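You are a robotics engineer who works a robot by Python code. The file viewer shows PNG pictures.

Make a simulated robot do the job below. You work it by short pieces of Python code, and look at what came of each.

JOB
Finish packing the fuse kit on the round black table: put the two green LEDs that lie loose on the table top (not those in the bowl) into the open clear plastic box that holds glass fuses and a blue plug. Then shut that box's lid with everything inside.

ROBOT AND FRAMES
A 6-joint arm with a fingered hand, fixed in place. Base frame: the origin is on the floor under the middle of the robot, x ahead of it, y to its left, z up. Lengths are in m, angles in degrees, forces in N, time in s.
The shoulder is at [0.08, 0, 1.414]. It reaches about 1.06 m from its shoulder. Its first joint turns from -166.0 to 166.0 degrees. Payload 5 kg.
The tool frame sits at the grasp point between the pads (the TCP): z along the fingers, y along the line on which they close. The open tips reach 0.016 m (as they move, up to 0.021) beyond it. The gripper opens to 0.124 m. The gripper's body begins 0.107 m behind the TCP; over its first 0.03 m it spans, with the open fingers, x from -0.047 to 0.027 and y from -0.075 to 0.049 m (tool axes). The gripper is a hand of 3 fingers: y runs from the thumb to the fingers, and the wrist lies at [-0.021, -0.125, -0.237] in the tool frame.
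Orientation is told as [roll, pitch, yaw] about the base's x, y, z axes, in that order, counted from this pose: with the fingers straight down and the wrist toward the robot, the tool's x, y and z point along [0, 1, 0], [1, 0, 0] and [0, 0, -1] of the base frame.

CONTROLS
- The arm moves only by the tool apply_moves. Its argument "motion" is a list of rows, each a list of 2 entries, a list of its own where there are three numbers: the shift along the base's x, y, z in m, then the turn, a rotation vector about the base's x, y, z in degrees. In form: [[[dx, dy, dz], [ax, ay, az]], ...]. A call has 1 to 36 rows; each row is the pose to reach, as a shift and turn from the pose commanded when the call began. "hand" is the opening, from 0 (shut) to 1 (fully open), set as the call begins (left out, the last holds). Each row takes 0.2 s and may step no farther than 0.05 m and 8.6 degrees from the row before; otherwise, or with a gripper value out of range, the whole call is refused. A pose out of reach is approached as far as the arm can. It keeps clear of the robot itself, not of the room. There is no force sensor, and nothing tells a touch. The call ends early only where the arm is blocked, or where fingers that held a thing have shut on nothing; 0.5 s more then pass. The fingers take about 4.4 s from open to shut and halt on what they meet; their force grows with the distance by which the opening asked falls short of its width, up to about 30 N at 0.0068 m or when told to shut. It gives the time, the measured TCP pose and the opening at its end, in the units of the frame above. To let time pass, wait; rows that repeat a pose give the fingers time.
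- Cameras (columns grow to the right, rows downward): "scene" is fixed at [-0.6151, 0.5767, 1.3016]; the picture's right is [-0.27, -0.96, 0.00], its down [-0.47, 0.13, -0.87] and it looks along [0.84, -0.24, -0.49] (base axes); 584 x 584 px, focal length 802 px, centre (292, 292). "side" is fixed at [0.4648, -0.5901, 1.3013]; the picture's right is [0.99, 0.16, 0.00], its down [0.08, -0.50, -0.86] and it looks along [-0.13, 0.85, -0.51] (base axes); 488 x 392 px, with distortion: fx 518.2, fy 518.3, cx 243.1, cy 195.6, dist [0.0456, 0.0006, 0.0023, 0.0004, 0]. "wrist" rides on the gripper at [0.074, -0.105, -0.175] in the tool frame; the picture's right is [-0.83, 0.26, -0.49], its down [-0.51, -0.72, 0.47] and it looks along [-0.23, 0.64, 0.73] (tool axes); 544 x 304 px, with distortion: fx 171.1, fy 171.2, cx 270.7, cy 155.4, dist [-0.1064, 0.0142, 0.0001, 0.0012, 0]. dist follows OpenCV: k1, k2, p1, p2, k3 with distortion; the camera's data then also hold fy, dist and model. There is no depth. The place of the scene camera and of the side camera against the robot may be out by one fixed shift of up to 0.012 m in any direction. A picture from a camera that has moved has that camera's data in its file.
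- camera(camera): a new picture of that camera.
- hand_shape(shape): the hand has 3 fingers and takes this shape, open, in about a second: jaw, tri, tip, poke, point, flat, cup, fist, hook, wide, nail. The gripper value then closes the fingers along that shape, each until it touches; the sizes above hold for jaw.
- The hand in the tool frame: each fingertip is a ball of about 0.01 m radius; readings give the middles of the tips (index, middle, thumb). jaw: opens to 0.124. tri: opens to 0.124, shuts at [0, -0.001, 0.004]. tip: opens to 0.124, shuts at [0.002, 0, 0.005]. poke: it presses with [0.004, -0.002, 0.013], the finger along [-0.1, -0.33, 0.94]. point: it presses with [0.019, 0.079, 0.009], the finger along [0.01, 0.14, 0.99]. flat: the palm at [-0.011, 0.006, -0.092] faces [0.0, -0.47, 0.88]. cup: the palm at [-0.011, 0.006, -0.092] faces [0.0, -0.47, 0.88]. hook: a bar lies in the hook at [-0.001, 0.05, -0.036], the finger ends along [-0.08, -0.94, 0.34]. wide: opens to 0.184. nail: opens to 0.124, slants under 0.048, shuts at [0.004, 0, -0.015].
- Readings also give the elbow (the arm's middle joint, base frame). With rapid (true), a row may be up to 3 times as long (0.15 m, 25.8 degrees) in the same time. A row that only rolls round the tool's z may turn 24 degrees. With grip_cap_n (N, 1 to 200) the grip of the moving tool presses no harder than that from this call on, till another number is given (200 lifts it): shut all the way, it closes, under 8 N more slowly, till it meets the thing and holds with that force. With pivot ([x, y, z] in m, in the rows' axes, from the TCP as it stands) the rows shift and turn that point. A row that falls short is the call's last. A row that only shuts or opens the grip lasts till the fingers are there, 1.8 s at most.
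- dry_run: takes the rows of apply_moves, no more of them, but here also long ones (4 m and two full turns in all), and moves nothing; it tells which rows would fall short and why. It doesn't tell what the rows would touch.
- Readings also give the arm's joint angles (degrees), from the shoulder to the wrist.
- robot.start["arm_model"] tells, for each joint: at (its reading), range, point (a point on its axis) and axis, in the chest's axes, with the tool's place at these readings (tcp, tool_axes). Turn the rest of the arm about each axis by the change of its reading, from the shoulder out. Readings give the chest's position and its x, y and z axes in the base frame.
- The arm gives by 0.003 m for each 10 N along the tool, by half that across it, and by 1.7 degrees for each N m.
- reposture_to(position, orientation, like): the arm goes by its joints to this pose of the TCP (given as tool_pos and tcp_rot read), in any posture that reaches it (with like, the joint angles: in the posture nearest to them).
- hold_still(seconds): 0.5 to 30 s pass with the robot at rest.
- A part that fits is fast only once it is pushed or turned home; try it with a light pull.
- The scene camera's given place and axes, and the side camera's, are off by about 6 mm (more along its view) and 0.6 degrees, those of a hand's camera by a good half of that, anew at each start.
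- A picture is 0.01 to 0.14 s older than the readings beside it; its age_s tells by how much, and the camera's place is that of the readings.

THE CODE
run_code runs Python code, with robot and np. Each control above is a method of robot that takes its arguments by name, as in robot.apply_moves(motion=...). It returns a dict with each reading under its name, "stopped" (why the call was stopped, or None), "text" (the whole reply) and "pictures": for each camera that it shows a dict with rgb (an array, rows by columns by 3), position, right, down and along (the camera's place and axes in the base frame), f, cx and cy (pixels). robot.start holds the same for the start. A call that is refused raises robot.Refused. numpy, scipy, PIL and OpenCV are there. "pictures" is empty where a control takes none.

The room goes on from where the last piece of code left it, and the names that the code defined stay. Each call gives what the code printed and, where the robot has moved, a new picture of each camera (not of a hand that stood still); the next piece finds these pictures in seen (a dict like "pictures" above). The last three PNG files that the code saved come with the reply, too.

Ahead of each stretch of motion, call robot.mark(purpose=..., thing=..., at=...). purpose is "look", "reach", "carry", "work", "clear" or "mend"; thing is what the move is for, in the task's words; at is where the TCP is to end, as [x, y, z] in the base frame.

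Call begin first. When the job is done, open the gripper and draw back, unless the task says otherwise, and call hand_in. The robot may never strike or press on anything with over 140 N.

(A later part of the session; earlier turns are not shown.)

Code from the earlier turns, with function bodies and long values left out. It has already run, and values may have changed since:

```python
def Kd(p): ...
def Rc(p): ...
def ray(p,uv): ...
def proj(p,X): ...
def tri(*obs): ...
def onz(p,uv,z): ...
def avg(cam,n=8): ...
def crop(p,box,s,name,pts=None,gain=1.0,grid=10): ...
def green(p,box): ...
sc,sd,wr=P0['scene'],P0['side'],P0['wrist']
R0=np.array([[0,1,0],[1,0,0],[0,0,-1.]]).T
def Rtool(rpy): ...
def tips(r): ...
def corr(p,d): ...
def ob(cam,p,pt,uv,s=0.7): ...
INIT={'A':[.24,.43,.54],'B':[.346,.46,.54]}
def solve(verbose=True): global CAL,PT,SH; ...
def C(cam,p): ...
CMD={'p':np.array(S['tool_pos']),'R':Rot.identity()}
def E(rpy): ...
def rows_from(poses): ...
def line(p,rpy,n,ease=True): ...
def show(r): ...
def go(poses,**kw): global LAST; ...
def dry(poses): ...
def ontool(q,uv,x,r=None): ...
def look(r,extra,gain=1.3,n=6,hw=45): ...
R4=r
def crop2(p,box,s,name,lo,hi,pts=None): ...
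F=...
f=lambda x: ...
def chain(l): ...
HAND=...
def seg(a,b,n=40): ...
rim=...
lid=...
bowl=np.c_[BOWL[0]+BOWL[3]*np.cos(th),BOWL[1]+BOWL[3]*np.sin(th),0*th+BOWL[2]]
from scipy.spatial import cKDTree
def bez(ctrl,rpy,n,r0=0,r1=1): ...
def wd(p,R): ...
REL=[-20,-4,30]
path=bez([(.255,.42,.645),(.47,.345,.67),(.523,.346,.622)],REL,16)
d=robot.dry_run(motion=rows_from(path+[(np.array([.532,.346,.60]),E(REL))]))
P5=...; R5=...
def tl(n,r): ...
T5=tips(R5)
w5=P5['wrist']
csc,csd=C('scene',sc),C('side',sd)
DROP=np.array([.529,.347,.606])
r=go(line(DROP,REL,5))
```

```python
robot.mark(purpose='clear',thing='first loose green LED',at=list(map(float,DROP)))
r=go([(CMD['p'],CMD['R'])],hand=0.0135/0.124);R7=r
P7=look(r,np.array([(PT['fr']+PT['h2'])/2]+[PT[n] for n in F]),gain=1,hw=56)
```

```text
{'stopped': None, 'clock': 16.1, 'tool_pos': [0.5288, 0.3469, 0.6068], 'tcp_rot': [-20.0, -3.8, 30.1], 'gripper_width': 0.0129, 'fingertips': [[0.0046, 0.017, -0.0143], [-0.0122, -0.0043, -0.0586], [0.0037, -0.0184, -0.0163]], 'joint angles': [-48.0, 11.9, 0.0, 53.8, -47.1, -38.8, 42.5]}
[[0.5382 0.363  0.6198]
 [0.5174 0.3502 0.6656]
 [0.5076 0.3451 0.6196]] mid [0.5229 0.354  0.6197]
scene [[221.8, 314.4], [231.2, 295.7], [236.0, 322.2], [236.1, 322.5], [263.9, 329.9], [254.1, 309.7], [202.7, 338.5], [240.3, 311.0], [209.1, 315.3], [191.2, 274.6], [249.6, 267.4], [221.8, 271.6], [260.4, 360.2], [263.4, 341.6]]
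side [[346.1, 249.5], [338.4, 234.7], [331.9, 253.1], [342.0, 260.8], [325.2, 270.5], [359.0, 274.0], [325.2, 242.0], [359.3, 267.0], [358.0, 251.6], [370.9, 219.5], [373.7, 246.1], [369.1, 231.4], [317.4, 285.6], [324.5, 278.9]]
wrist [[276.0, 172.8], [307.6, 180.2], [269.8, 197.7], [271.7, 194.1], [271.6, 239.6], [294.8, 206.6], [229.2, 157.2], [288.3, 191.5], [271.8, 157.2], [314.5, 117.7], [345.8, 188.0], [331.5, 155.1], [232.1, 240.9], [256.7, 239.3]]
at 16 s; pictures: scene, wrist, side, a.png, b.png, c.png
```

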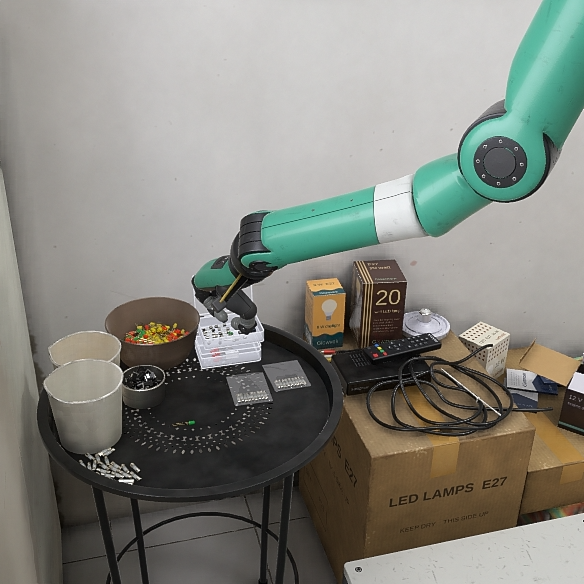

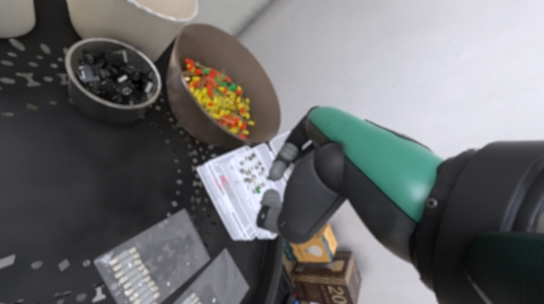

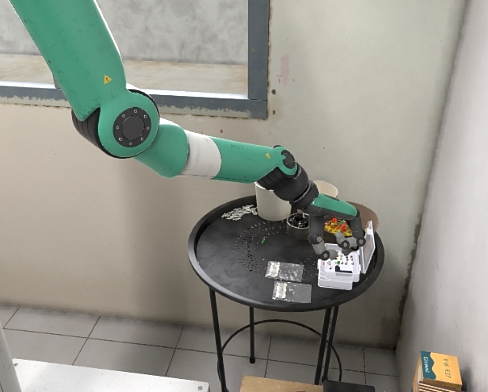

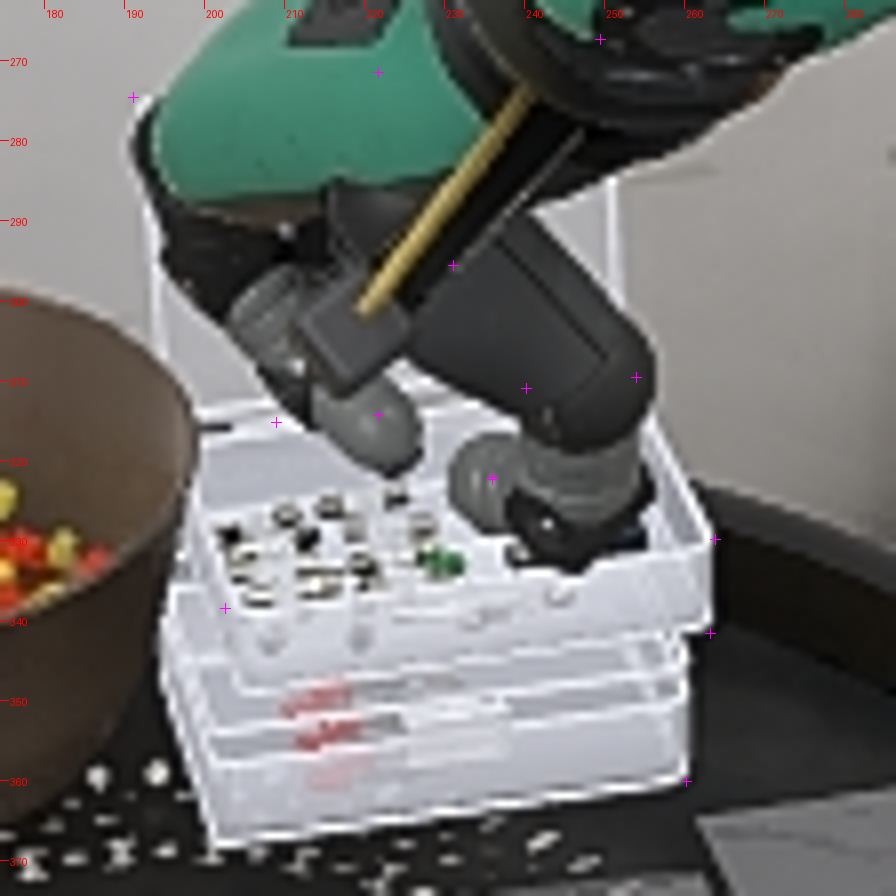

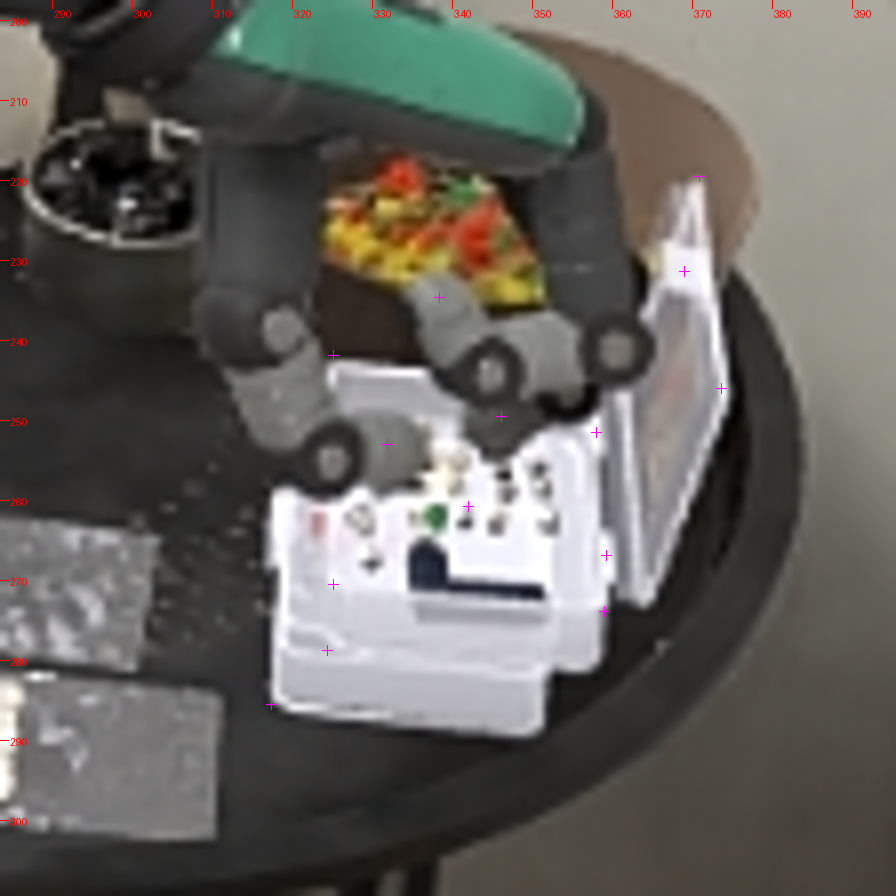

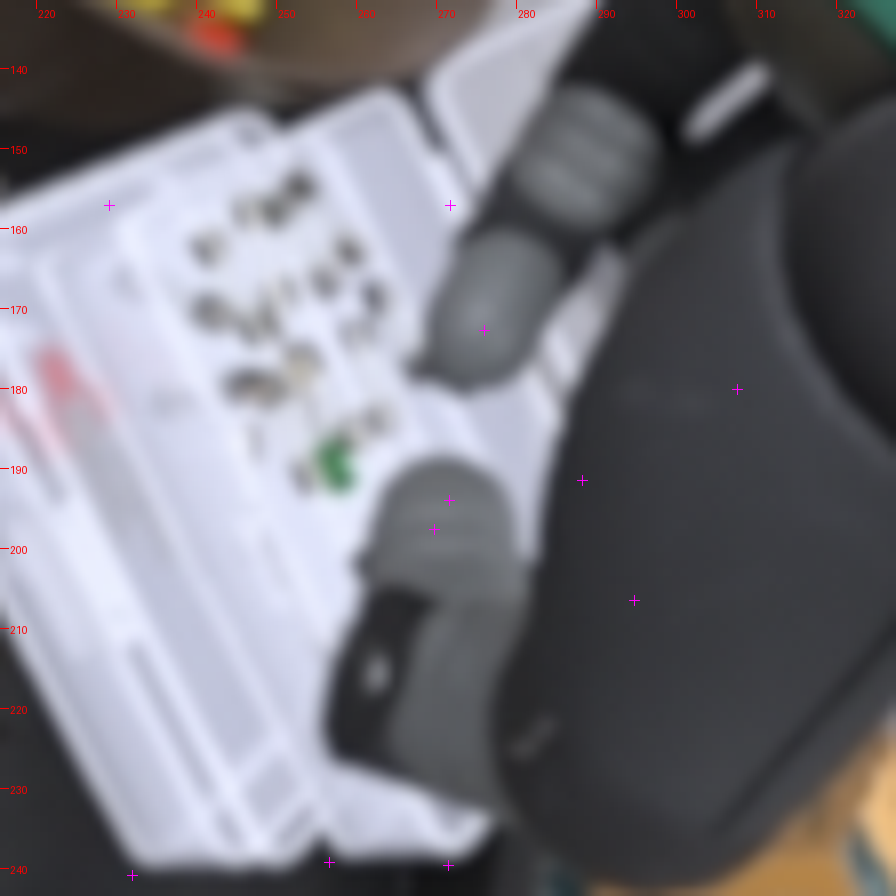

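```python
print('tin',tri((csc,(143,377.5)),(csd,(300.5,220.5))))
e=onz(csc,(172,424.6),PT['B'][2]-.002);d=e-PT['B'];print(np.degrees(np.arctan2(d[1],d[0]))-90)
YB=[0,0,-8]
tB=np.array([.3432,.4503,.578])-Rtool(YB)@np.array([.0032,0,0])
robot.mark(purpose='reach',thing='second loose green LED',at=[float(tB[0]),float(tB[1]),0.549])
path=bez([(.49,.34,.68),(.35,.43,.66),tB],YB,15,r0=.12,r1=.95)
d=robot.dry_run(motion=rows_from(path));print(d['text'])
if 'every row is in reach' in d['text']:
    r=go(path);R8=r
    P8=look(r,PT['B'])
```

```text
tin (array([0.4306, 0.5098, 0.5893]), [0.0005, 0.0005])
-6.932815635045415
every row is in reach
fingertips at the last pose, as now bent (base frame): [[0.36, 0.449, 0.592], [0.337, 0.435, 0.636], [0.325, 0.452, 0.594]]
{'stopped': None, 'clock': 19.4, 'tool_pos': [0.3431, 0.4473, 0.5788], 'tcp_rot': [-0.2, -0.1, -7.7], 'gripper_width': 0.0126, 'fingertips': [[0.0046, 0.017, -0.0143], [-0.0124, -0.0042, -0.0572], [0.0037, -0.0184, -0.0163]], 'joint angles': [-73.0, 17.3, 0.0, 43.7, -42.4, -62.1, 101.7]}
[[0.3605 0.4496 0.5931]
 [0.3372 0.4358 0.636 ]
 [0.3253 0.4535 0.5951]] mid [0.3429 0.4516 0.5941]
scene [[188.5, 395.5], [199.2, 379.3], [189.7, 408.8], [191.1, 422.0]]
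side [[269.8, 230.3], [259.7, 217.6], [255.6, 227.5], [262.1, 241.5]]
wrist [[276.0, 171.8], [306.9, 179.5], [270.0, 196.6], [260.0, 193.7]]
at 19 s; pictures: scene, wrist, side, a.png, b.png, c.png
```

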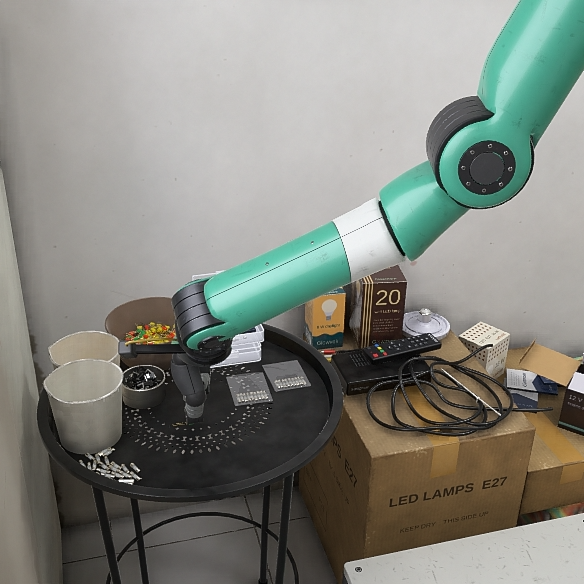

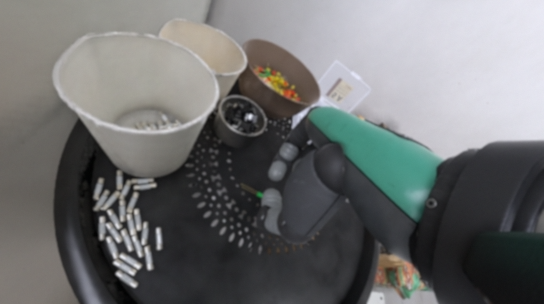

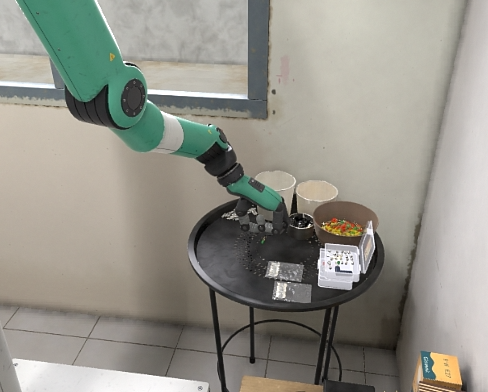

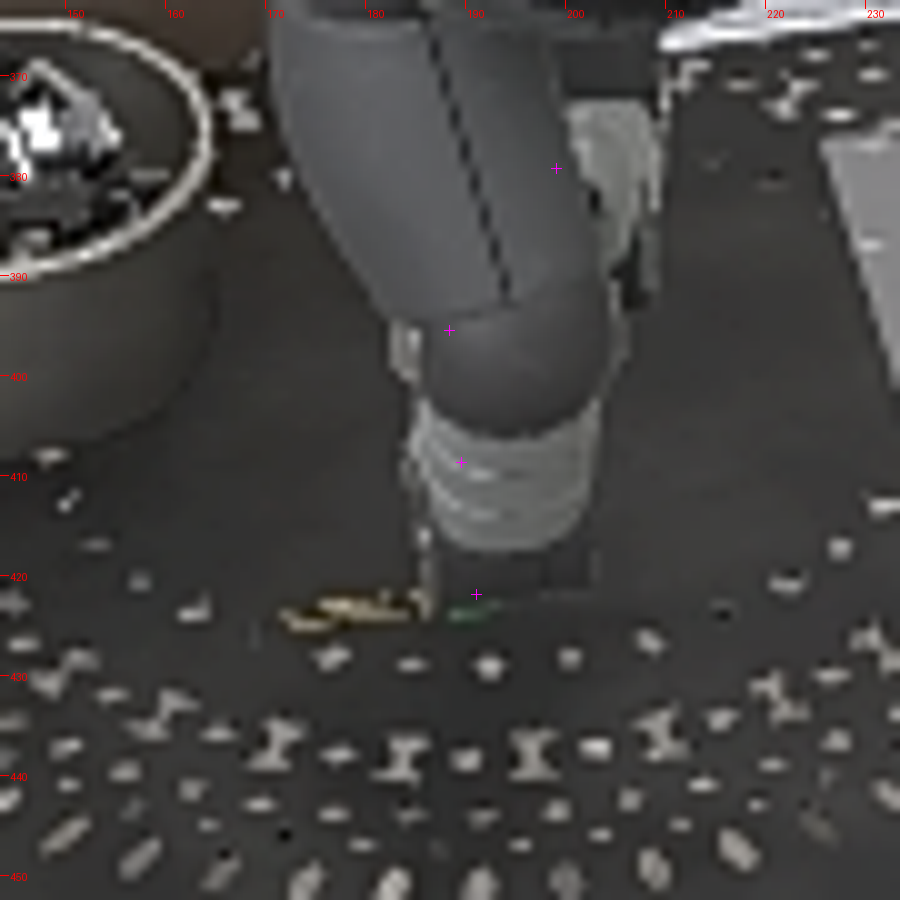

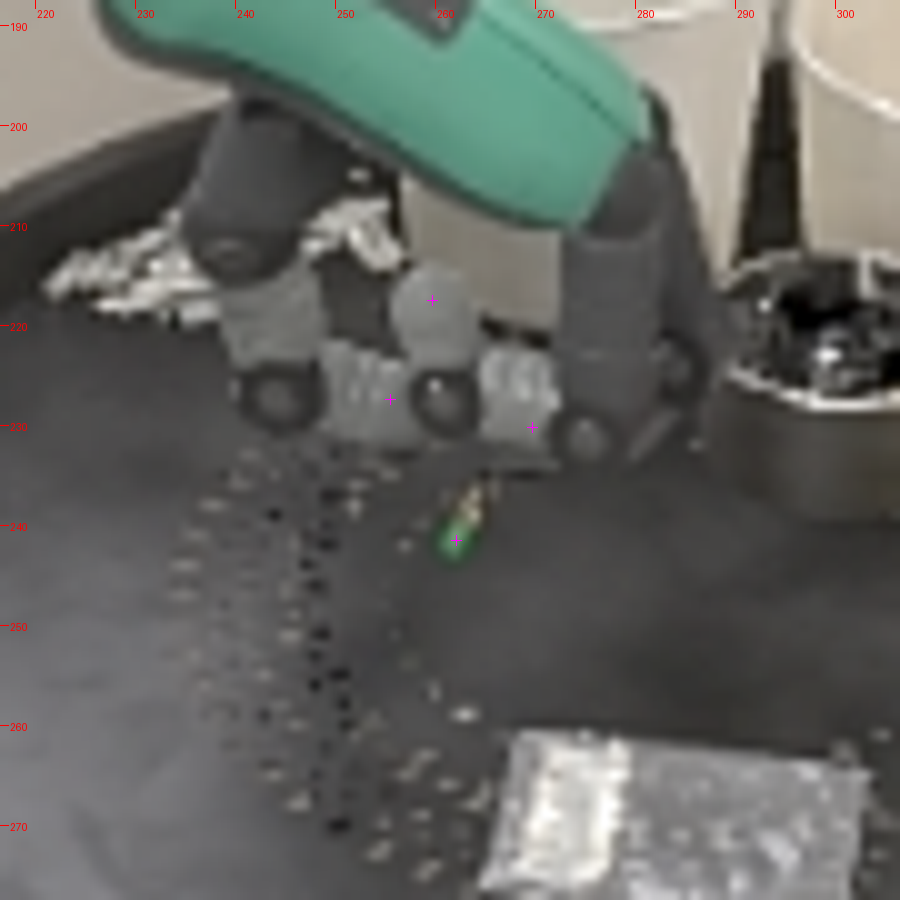

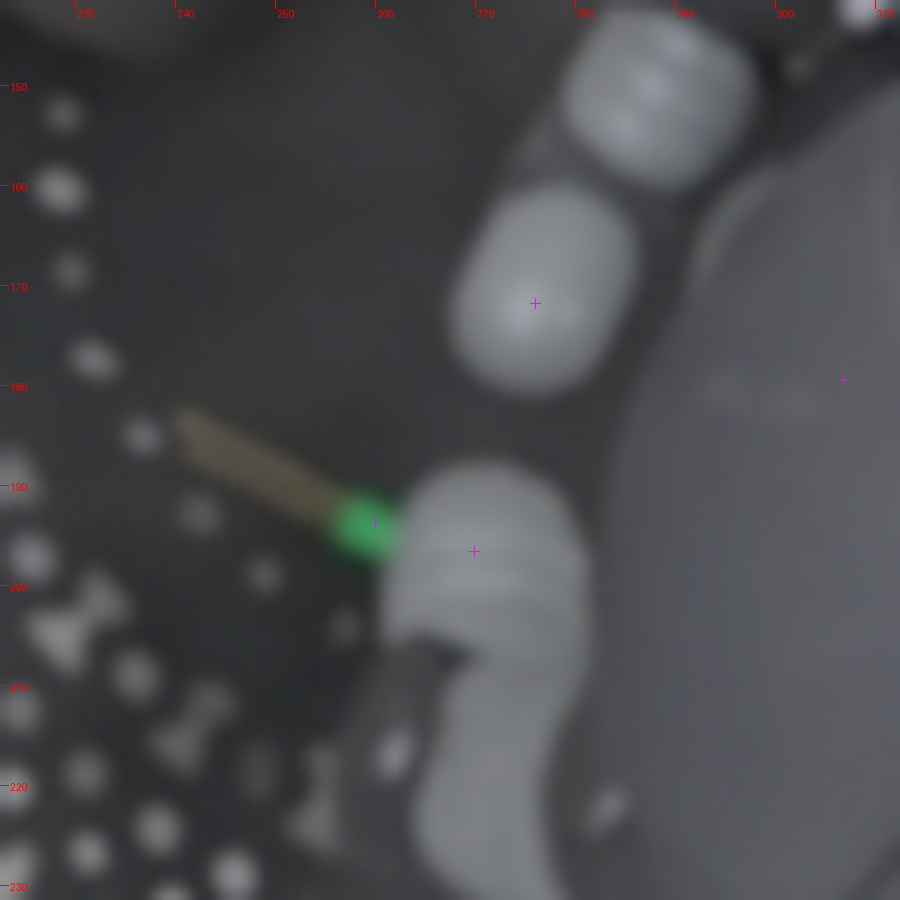

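```python
r=go(line([tB[0]-.0003,tB[1]-.0003,0.5485],YB,6),hand=0.0166/0.124);R9=r
P9=look(r,PT['B'])
```

```text
{'stopped': None, 'clock': 20.9, 'tool_pos': [0.3438, 0.4456, 0.5495], 'tcp_rot': [-0.1, -0.2, -7.7], 'gripper_width': 0.0157, 'fingertips': [[0.0048, 0.0177, -0.0144], [-0.0124, -0.0042, -0.0572], [0.0024, -0.0192, -0.0157]], 'joint angles': [-73.0, 23.2, 0.0, 28.2, -46.7, -55.1, 109.7]}
[[0.3619 0.448  0.564 ]
 [0.3378 0.434  0.6067]
 [0.325  0.4506 0.5651]] mid [0.3435 0.4493 0.5645]
scene [[190.3, 410.5], [201.1, 395.3], [192.6, 424.9], [191.1, 422.0]]
side [[270.0, 240.6], [259.7, 228.4], [255.2, 238.3], [262.1, 241.5]]
wrist [[277.6, 171.6], [308.8, 179.9], [272.1, 198.3], [271.1, 186.8]]
at 21 s; pictures: scene, wrist, side, a.png, b.png, c.png
```

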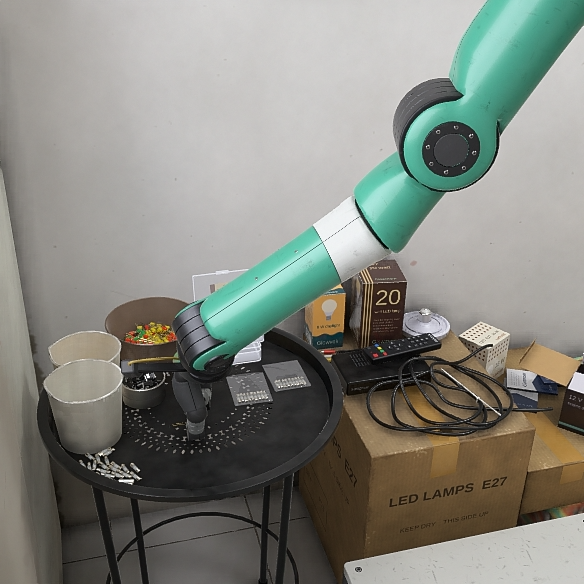

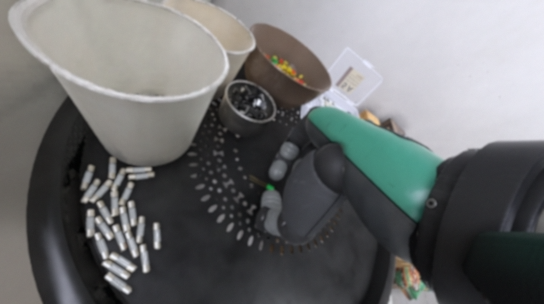

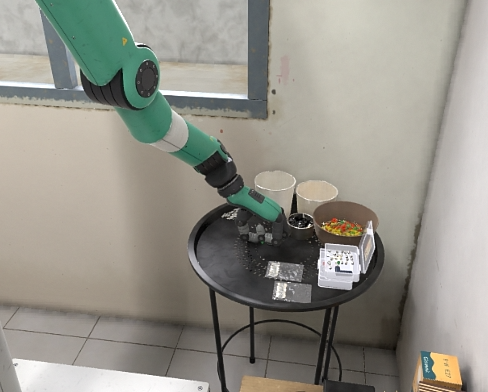

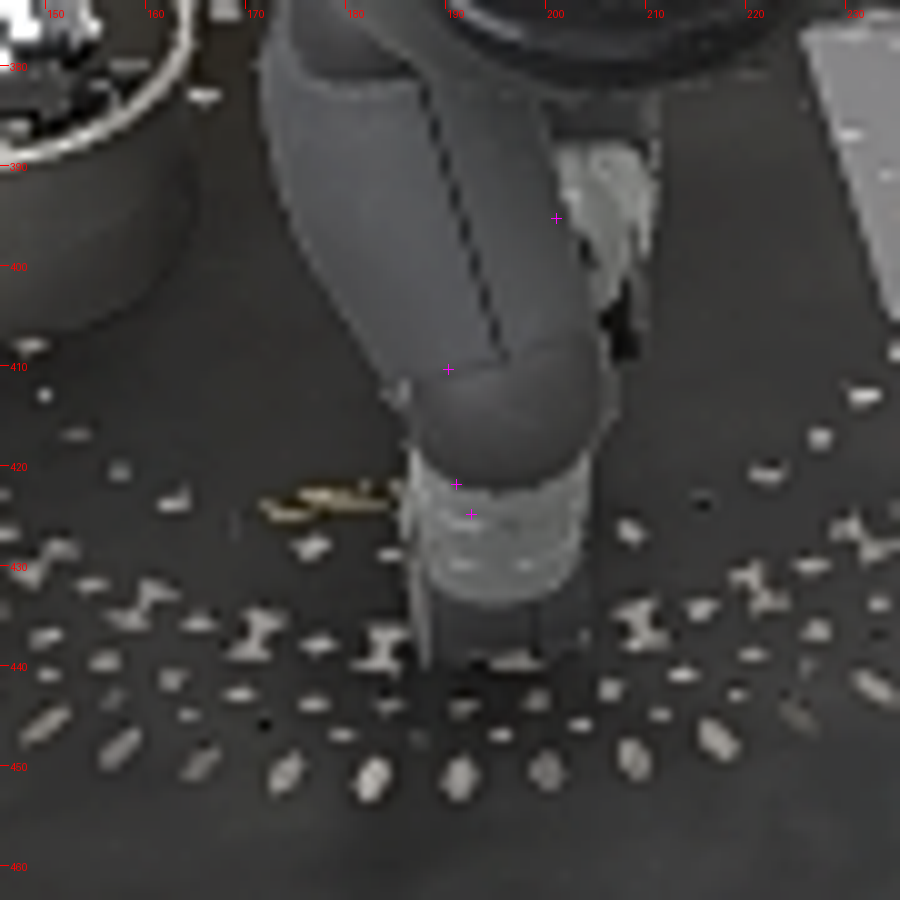

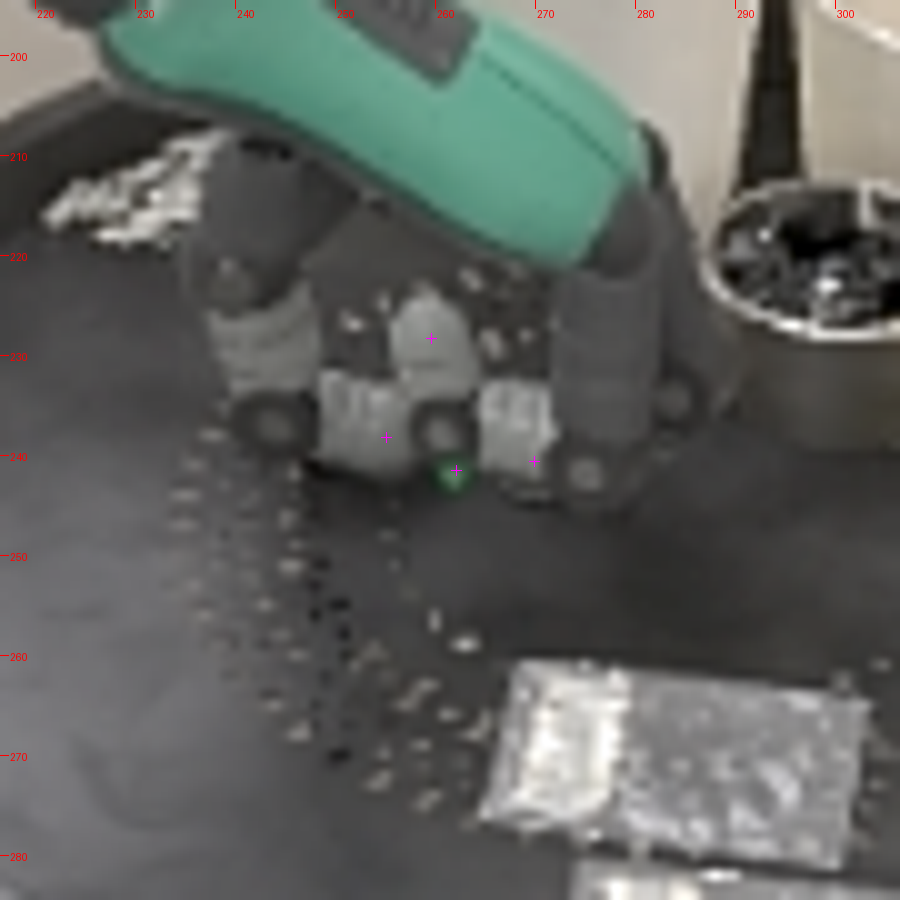

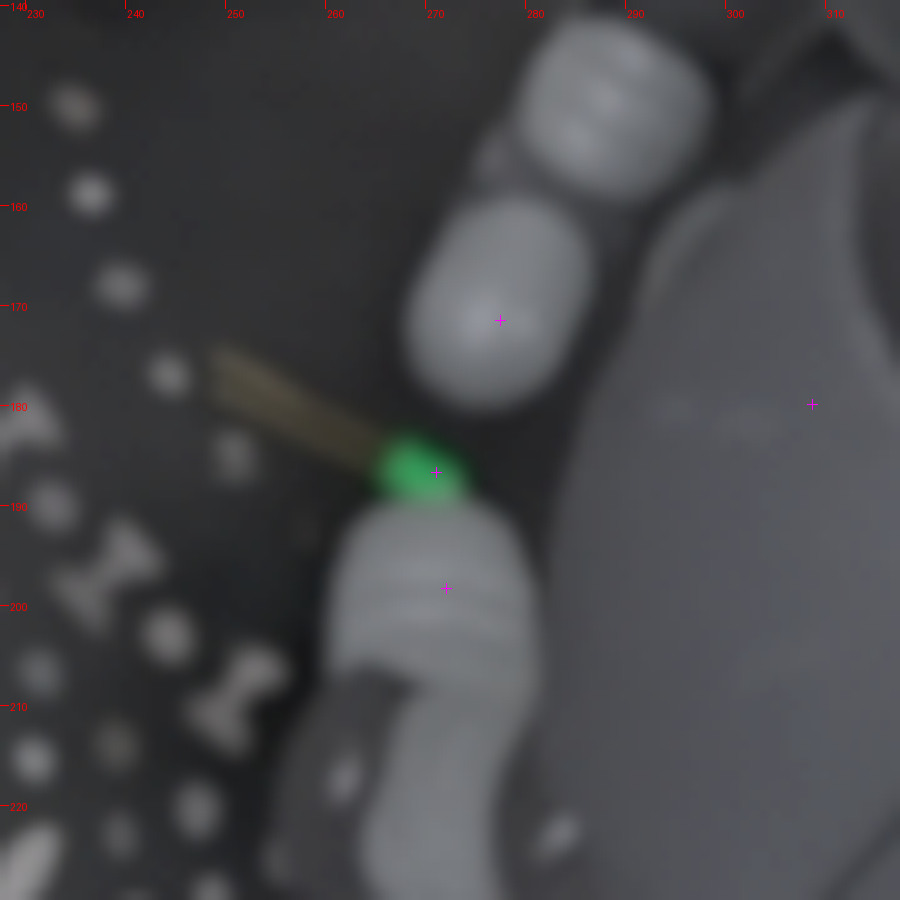

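```python
r=go([(CMD['p'],CMD['R'])],hand=0,grip_cap_n=5)
robot.mark(purpose='carry',thing='second loose green LED',at=list(map(float,DROP)))
r=go(line(CMD['p']+[0,0,.032],YB,4,ease=False));R10=r
P10=look(r,PT['B'])
```

```text
{'stopped': None, 'clock': 22.2, 'tool_pos': [0.3436, 0.4454, 0.5492], 'tcp_rot': [-0.1, -0.1, -7.7], 'gripper_width': 0.0, 'fingertips': [[0.0062, 0.0077, -0.0149], [-0.0123, -0.0042, -0.0608], [0.0029, -0.0117, -0.0166]], 'joint angles': [-72.9, 23.2, 0.0, 28.2, -46.6, -55.1, 109.7]}
{'stopped': None, 'clock': 23.4, 'tool_pos': [0.3429, 0.4455, 0.5808], 'tcp_rot': [-0.1, 0.0, -7.7], 'gripper_width': 0.0, 'fingertips': [[0.0068, 0.0082, -0.0141], [-0.0119, -0.0044, -0.0684], [0.0029, -0.0117, -0.0166]], 'joint angles': [-72.9, 16.8, 0.0, 44.8, -42.2, -62.4, 101.2]}
[[0.3519 0.4512 0.5949]
 [0.337  0.4344 0.6492]
 [0.3317 0.45   0.5974]] mid [0.3418 0.4506 0.5961]
scene [[188.3, 398.0], [199.7, 371.7], [191.3, 404.6], [191.1, 422.0]]
side [[266.3, 229.0], [259.6, 213.2], [258.0, 227.7], [262.1, 241.5]]
wrist [[272.8, 177.8], [314.4, 176.4], [272.3, 192.9], [258.2, 194.6]]
at 23 s; pictures: scene, wrist, side, a.png, b.png, c.png
```

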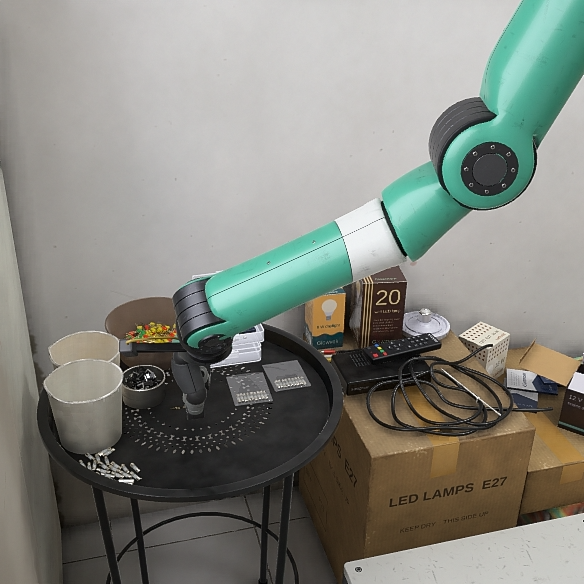

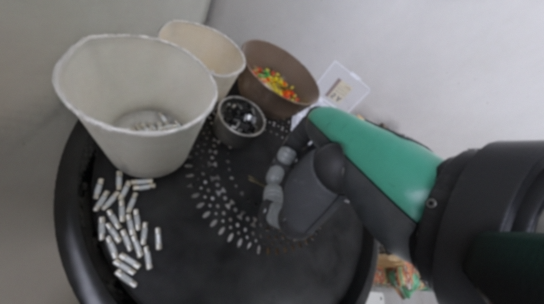

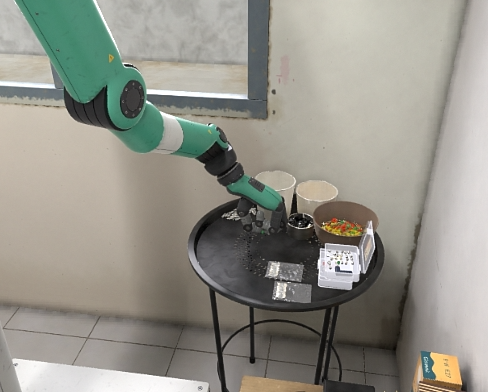

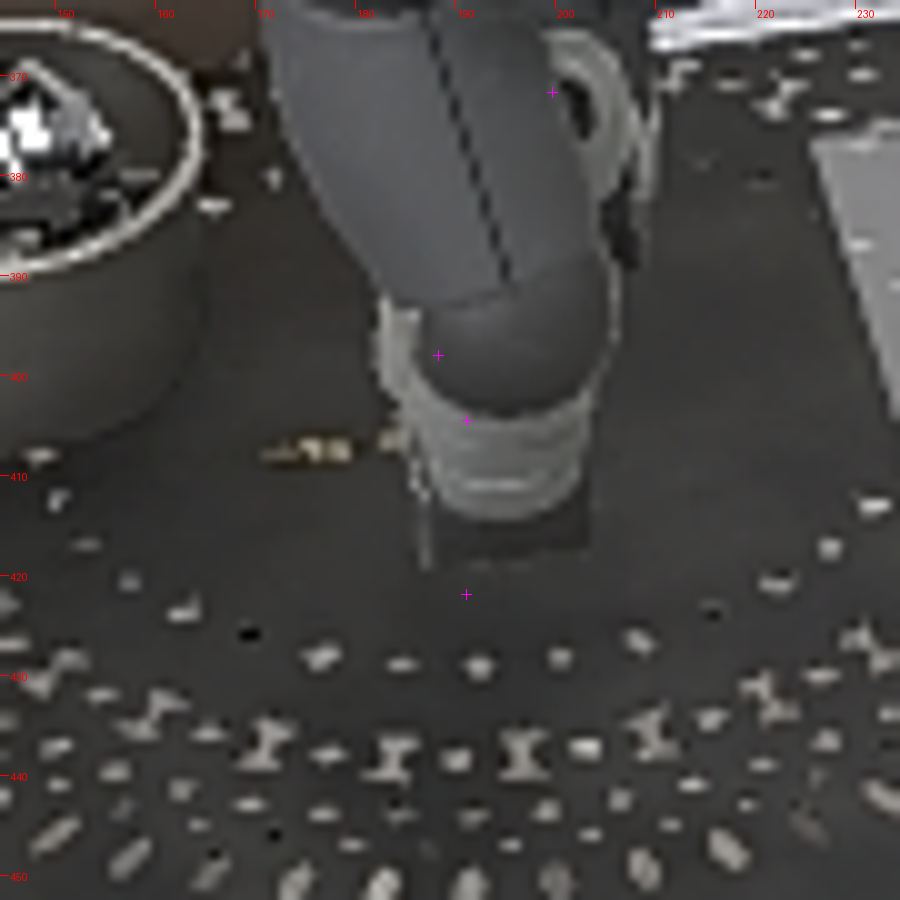

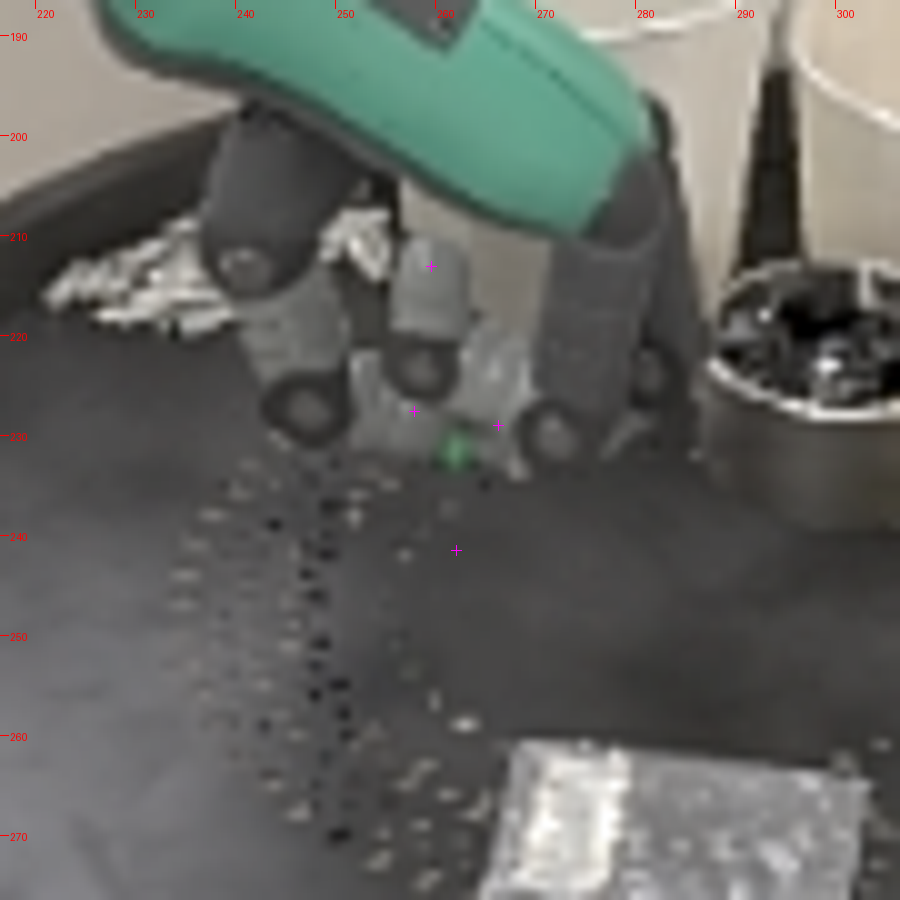

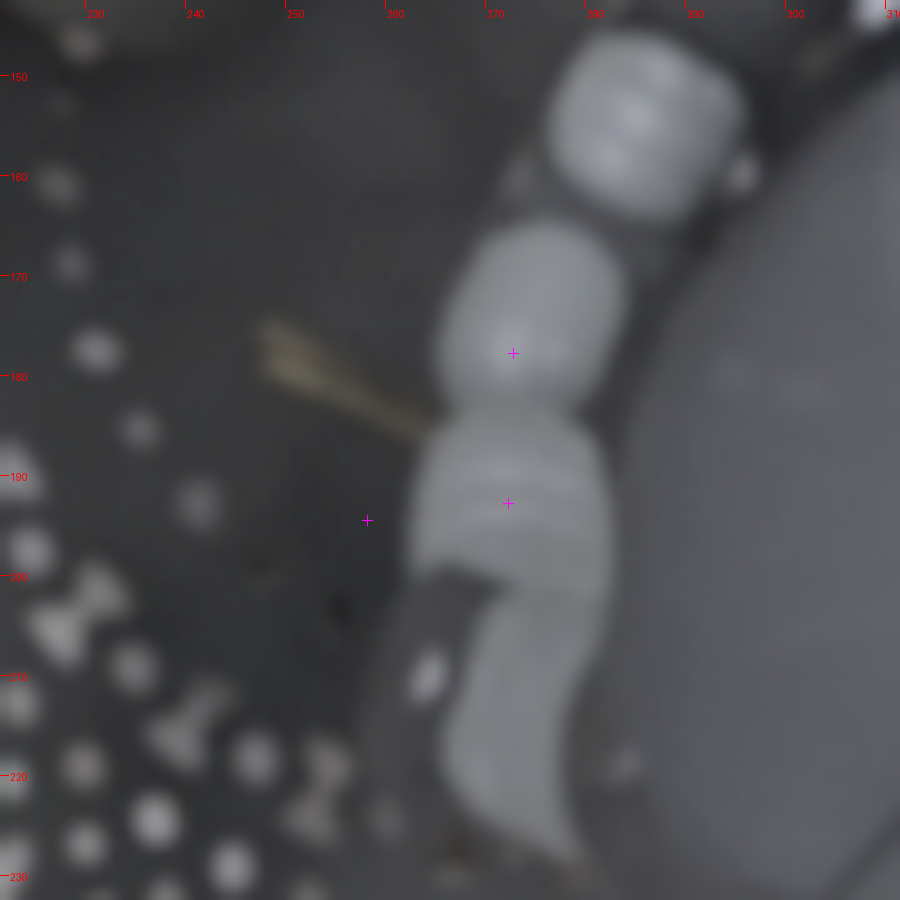

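```python
off=np.array([-.0025,.001,0]);tree=cKDTree(np.vstack([rim,lid,bowl])+off)
HL=np.vstack([HAND,[(x,-.003,-.006,.002) for x in np.linspace(0,.036,8)]])
def clr(path): return np.round([(tree.query(HL[:,:3]@(R.as_matrix()@R0).T+p)[0]-HL[:,3]).min() for p,R in path],4)
DROP2=np.array([.528,.341,.6065])
robot.mark(purpose='carry',thing='second loose green LED',at=list(map(float,DROP2)))
path=bez([(.35,.43,.65),(.47,.335,.67),(.522,.34,.635),DROP2],REL,18,r1=.85)
c=clr(path);print(c)
d=robot.dry_run(motion=rows_from(path));print(d['text'])
if 'every row is in reach' in d['text'] and c.min()>.003:
    r=go(path);R11=r
    P11=look(r,np.array([(PT['fr']+PT['h2'])/2]+[PT[n] for n in F]),gain=1,hw=56)
```

```text
[0.0532 0.0516 0.0494 0.0468 0.0446 0.0436 0.0425 0.0403 0.038  0.0355
 0.0325 0.0243 0.0147 0.0094 0.0086 0.0077 0.0062 0.0052]
every row is in reach
fingertips at the last pose, as now bent (base frame): [[0.528, 0.354, 0.618], [0.514, 0.347, 0.674], [0.513, 0.342, 0.621]]
{'stopped': None, 'clock': 27.3, 'tool_pos': [0.5293, 0.3401, 0.6052], 'tcp_rot': [-19.9, -3.8, 30.0], 'gripper_width': 0.0, 'fingertips': [[0.0068, 0.0082, -0.0141], [-0.0119, -0.0044, -0.0684], [0.0029, -0.0117, -0.0166]], 'joint angles': [-47.4, 11.0, 0.0, 55.0, -46.7, -38.6, 41.7]}
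[[0.5302 0.3535 0.6167]
 [0.5155 0.3461 0.6731]
 [0.5142 0.341  0.619 ]] mid [0.5222 0.3473 0.6178]
scene [[228.3, 317.7], [233.7, 291.9], [237.5, 320.3], [236.1, 322.5], [263.9, 329.9], [254.1, 309.7], [202.7, 338.5], [240.3, 311.0], [209.1, 315.3], [191.2, 274.6], [249.6, 267.4], [221.8, 271.6], [260.4, 360.2], [263.4, 341.6]]
side [[342.3, 252.9], [337.8, 232.8], [334.9, 254.7], [342.0, 260.8], [325.2, 270.5], [359.0, 274.0], [325.2, 242.0], [359.3, 267.0], [358.0, 251.6], [370.9, 219.5], [373.7, 246.1], [369.1, 231.4], [317.4, 285.6], [324.5, 278.9]]
wrist [[272.4, 176.7], [313.2, 175.0], [271.8, 191.5], [269.9, 188.1], [269.7, 233.1], [293.2, 201.4], [227.1, 150.2], [286.7, 186.3], [270.0, 151.9], [312.3, 111.9], [344.0, 182.1], [329.5, 149.0], [230.4, 235.1], [255.0, 233.3]]
at 27 s; pictures: scene, wrist, side, a.png, b.png, c.png
```

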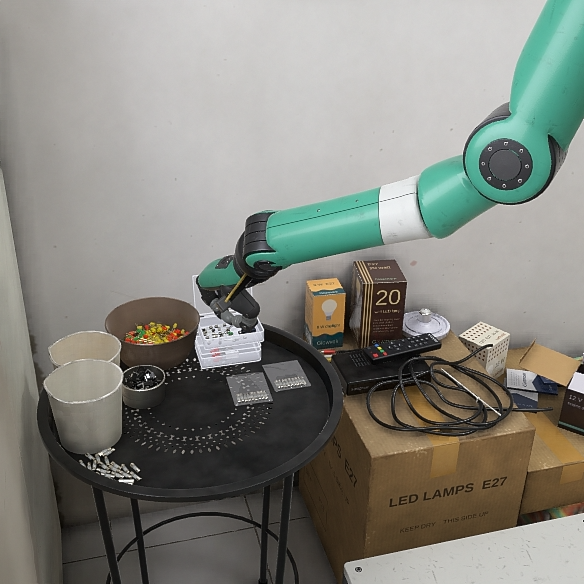

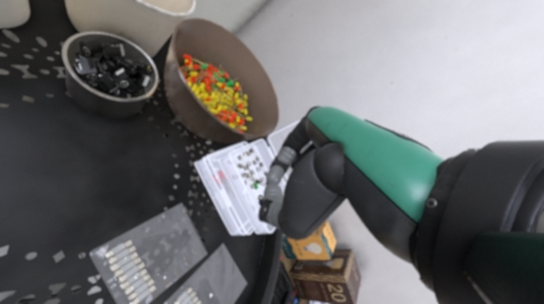

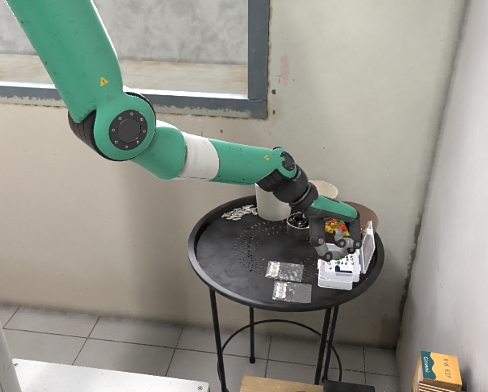

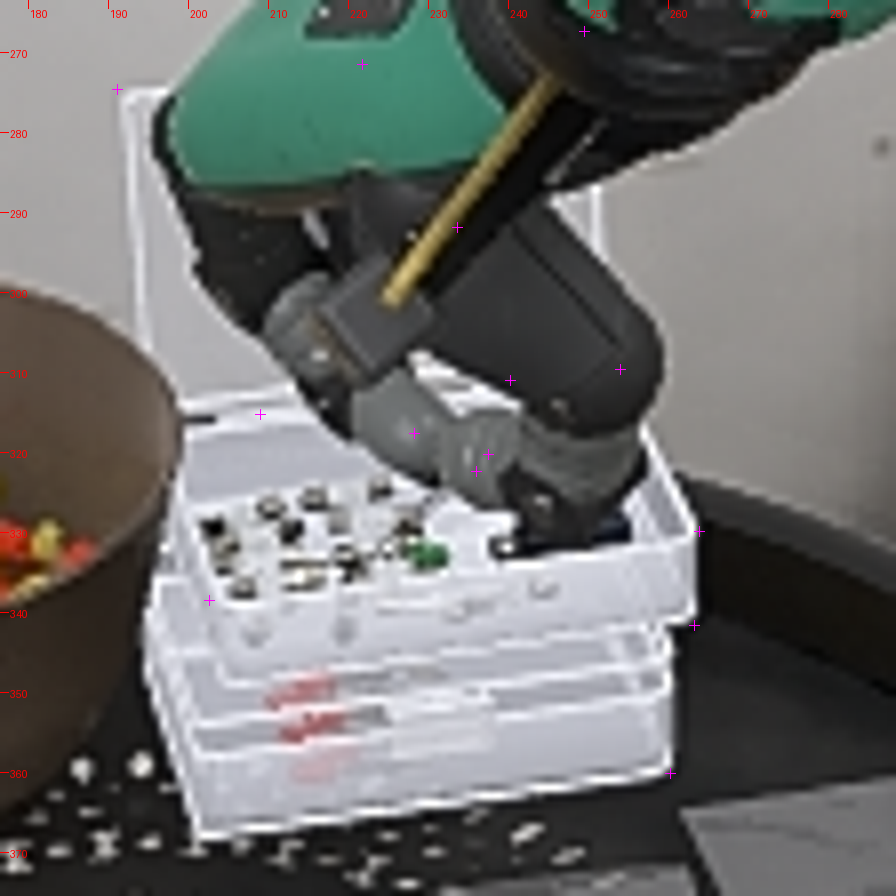

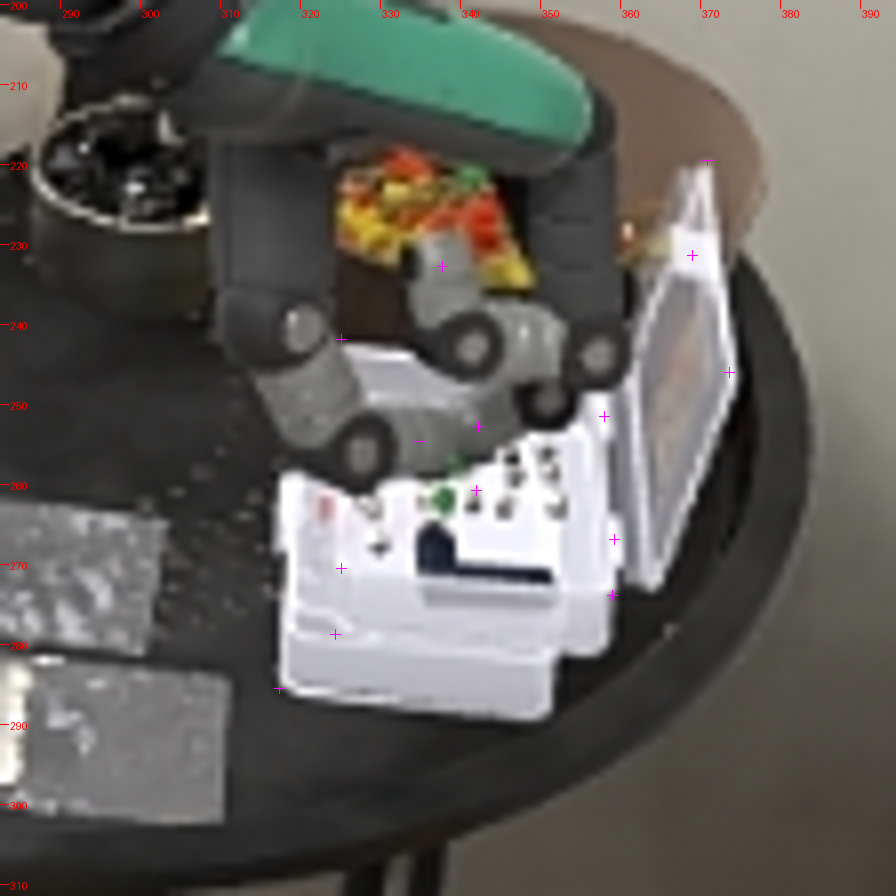

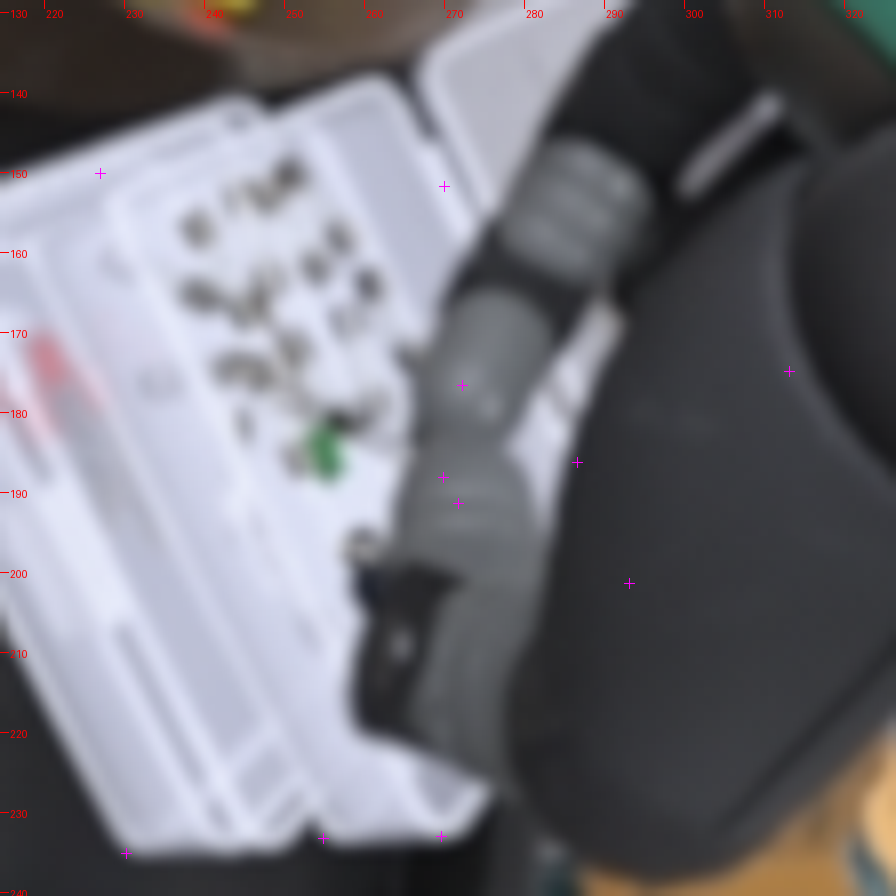

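```python
robot.mark(purpose='clear',thing='second loose green LED',at=list(map(float,DROP2)))
r=go([(CMD['p'],CMD['R'])],hand=0.0135/0.124);R12=r
P12=look(r,np.array([(PT['fr']+PT['h2'])/2]+[PT[n] for n in F]),gain=1,hw=56)
```

```text
{'stopped': None, 'clock': 28.7, 'tool_pos': [0.5292, 0.3401, 0.6052], 'tcp_rot': [-19.9, -3.8, 30.0], 'gripper_width': 0.0134, 'fingertips': [[0.0064, 0.0165, -0.0139], [-0.0119, -0.005, -0.0579], [0.0026, -0.0189, -0.0161]], 'joint angles': [-47.4, 11.0, 0.0, 55.0, -46.7, -38.6, 41.7]}
[[0.5375 0.3573 0.6172]
 [0.5173 0.343  0.6632]
 [0.5081 0.3371 0.6182]] mid [0.5228 0.3472 0.6177]
scene [[225.3, 315.6], [235.5, 296.5], [240.7, 322.2], [236.1, 322.5], [263.9, 329.9], [254.1, 309.7], [202.7, 338.5], [240.3, 311.0], [209.1, 315.3], [191.2, 274.6], [249.6, 267.4], [221.8, 271.6], [260.4, 360.2], [263.4, 341.6]]
side [[345.7, 252.0], [338.2, 237.5], [332.0, 255.8], [342.0, 260.8], [325.2, 270.5], [359.0, 274.0], [325.2, 242.0], [359.3, 267.0], [358.0, 251.6], [370.9, 219.5], [373.7, 246.1], [369.1, 231.4], [317.4, 285.6], [324.5, 278.9]]
wrist [[274.2, 171.5], [306.1, 179.4], [270.2, 197.1], [269.9, 188.0], [269.8, 233.0], [293.3, 201.3], [227.2, 150.1], [286.7, 186.2], [270.1, 151.8], [312.4, 111.8], [344.1, 182.0], [329.5, 148.9], [230.4, 235.0], [255.0, 233.2]]
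at 29 s; pictures: scene, wrist, side, a.png, b.png, c.png
```

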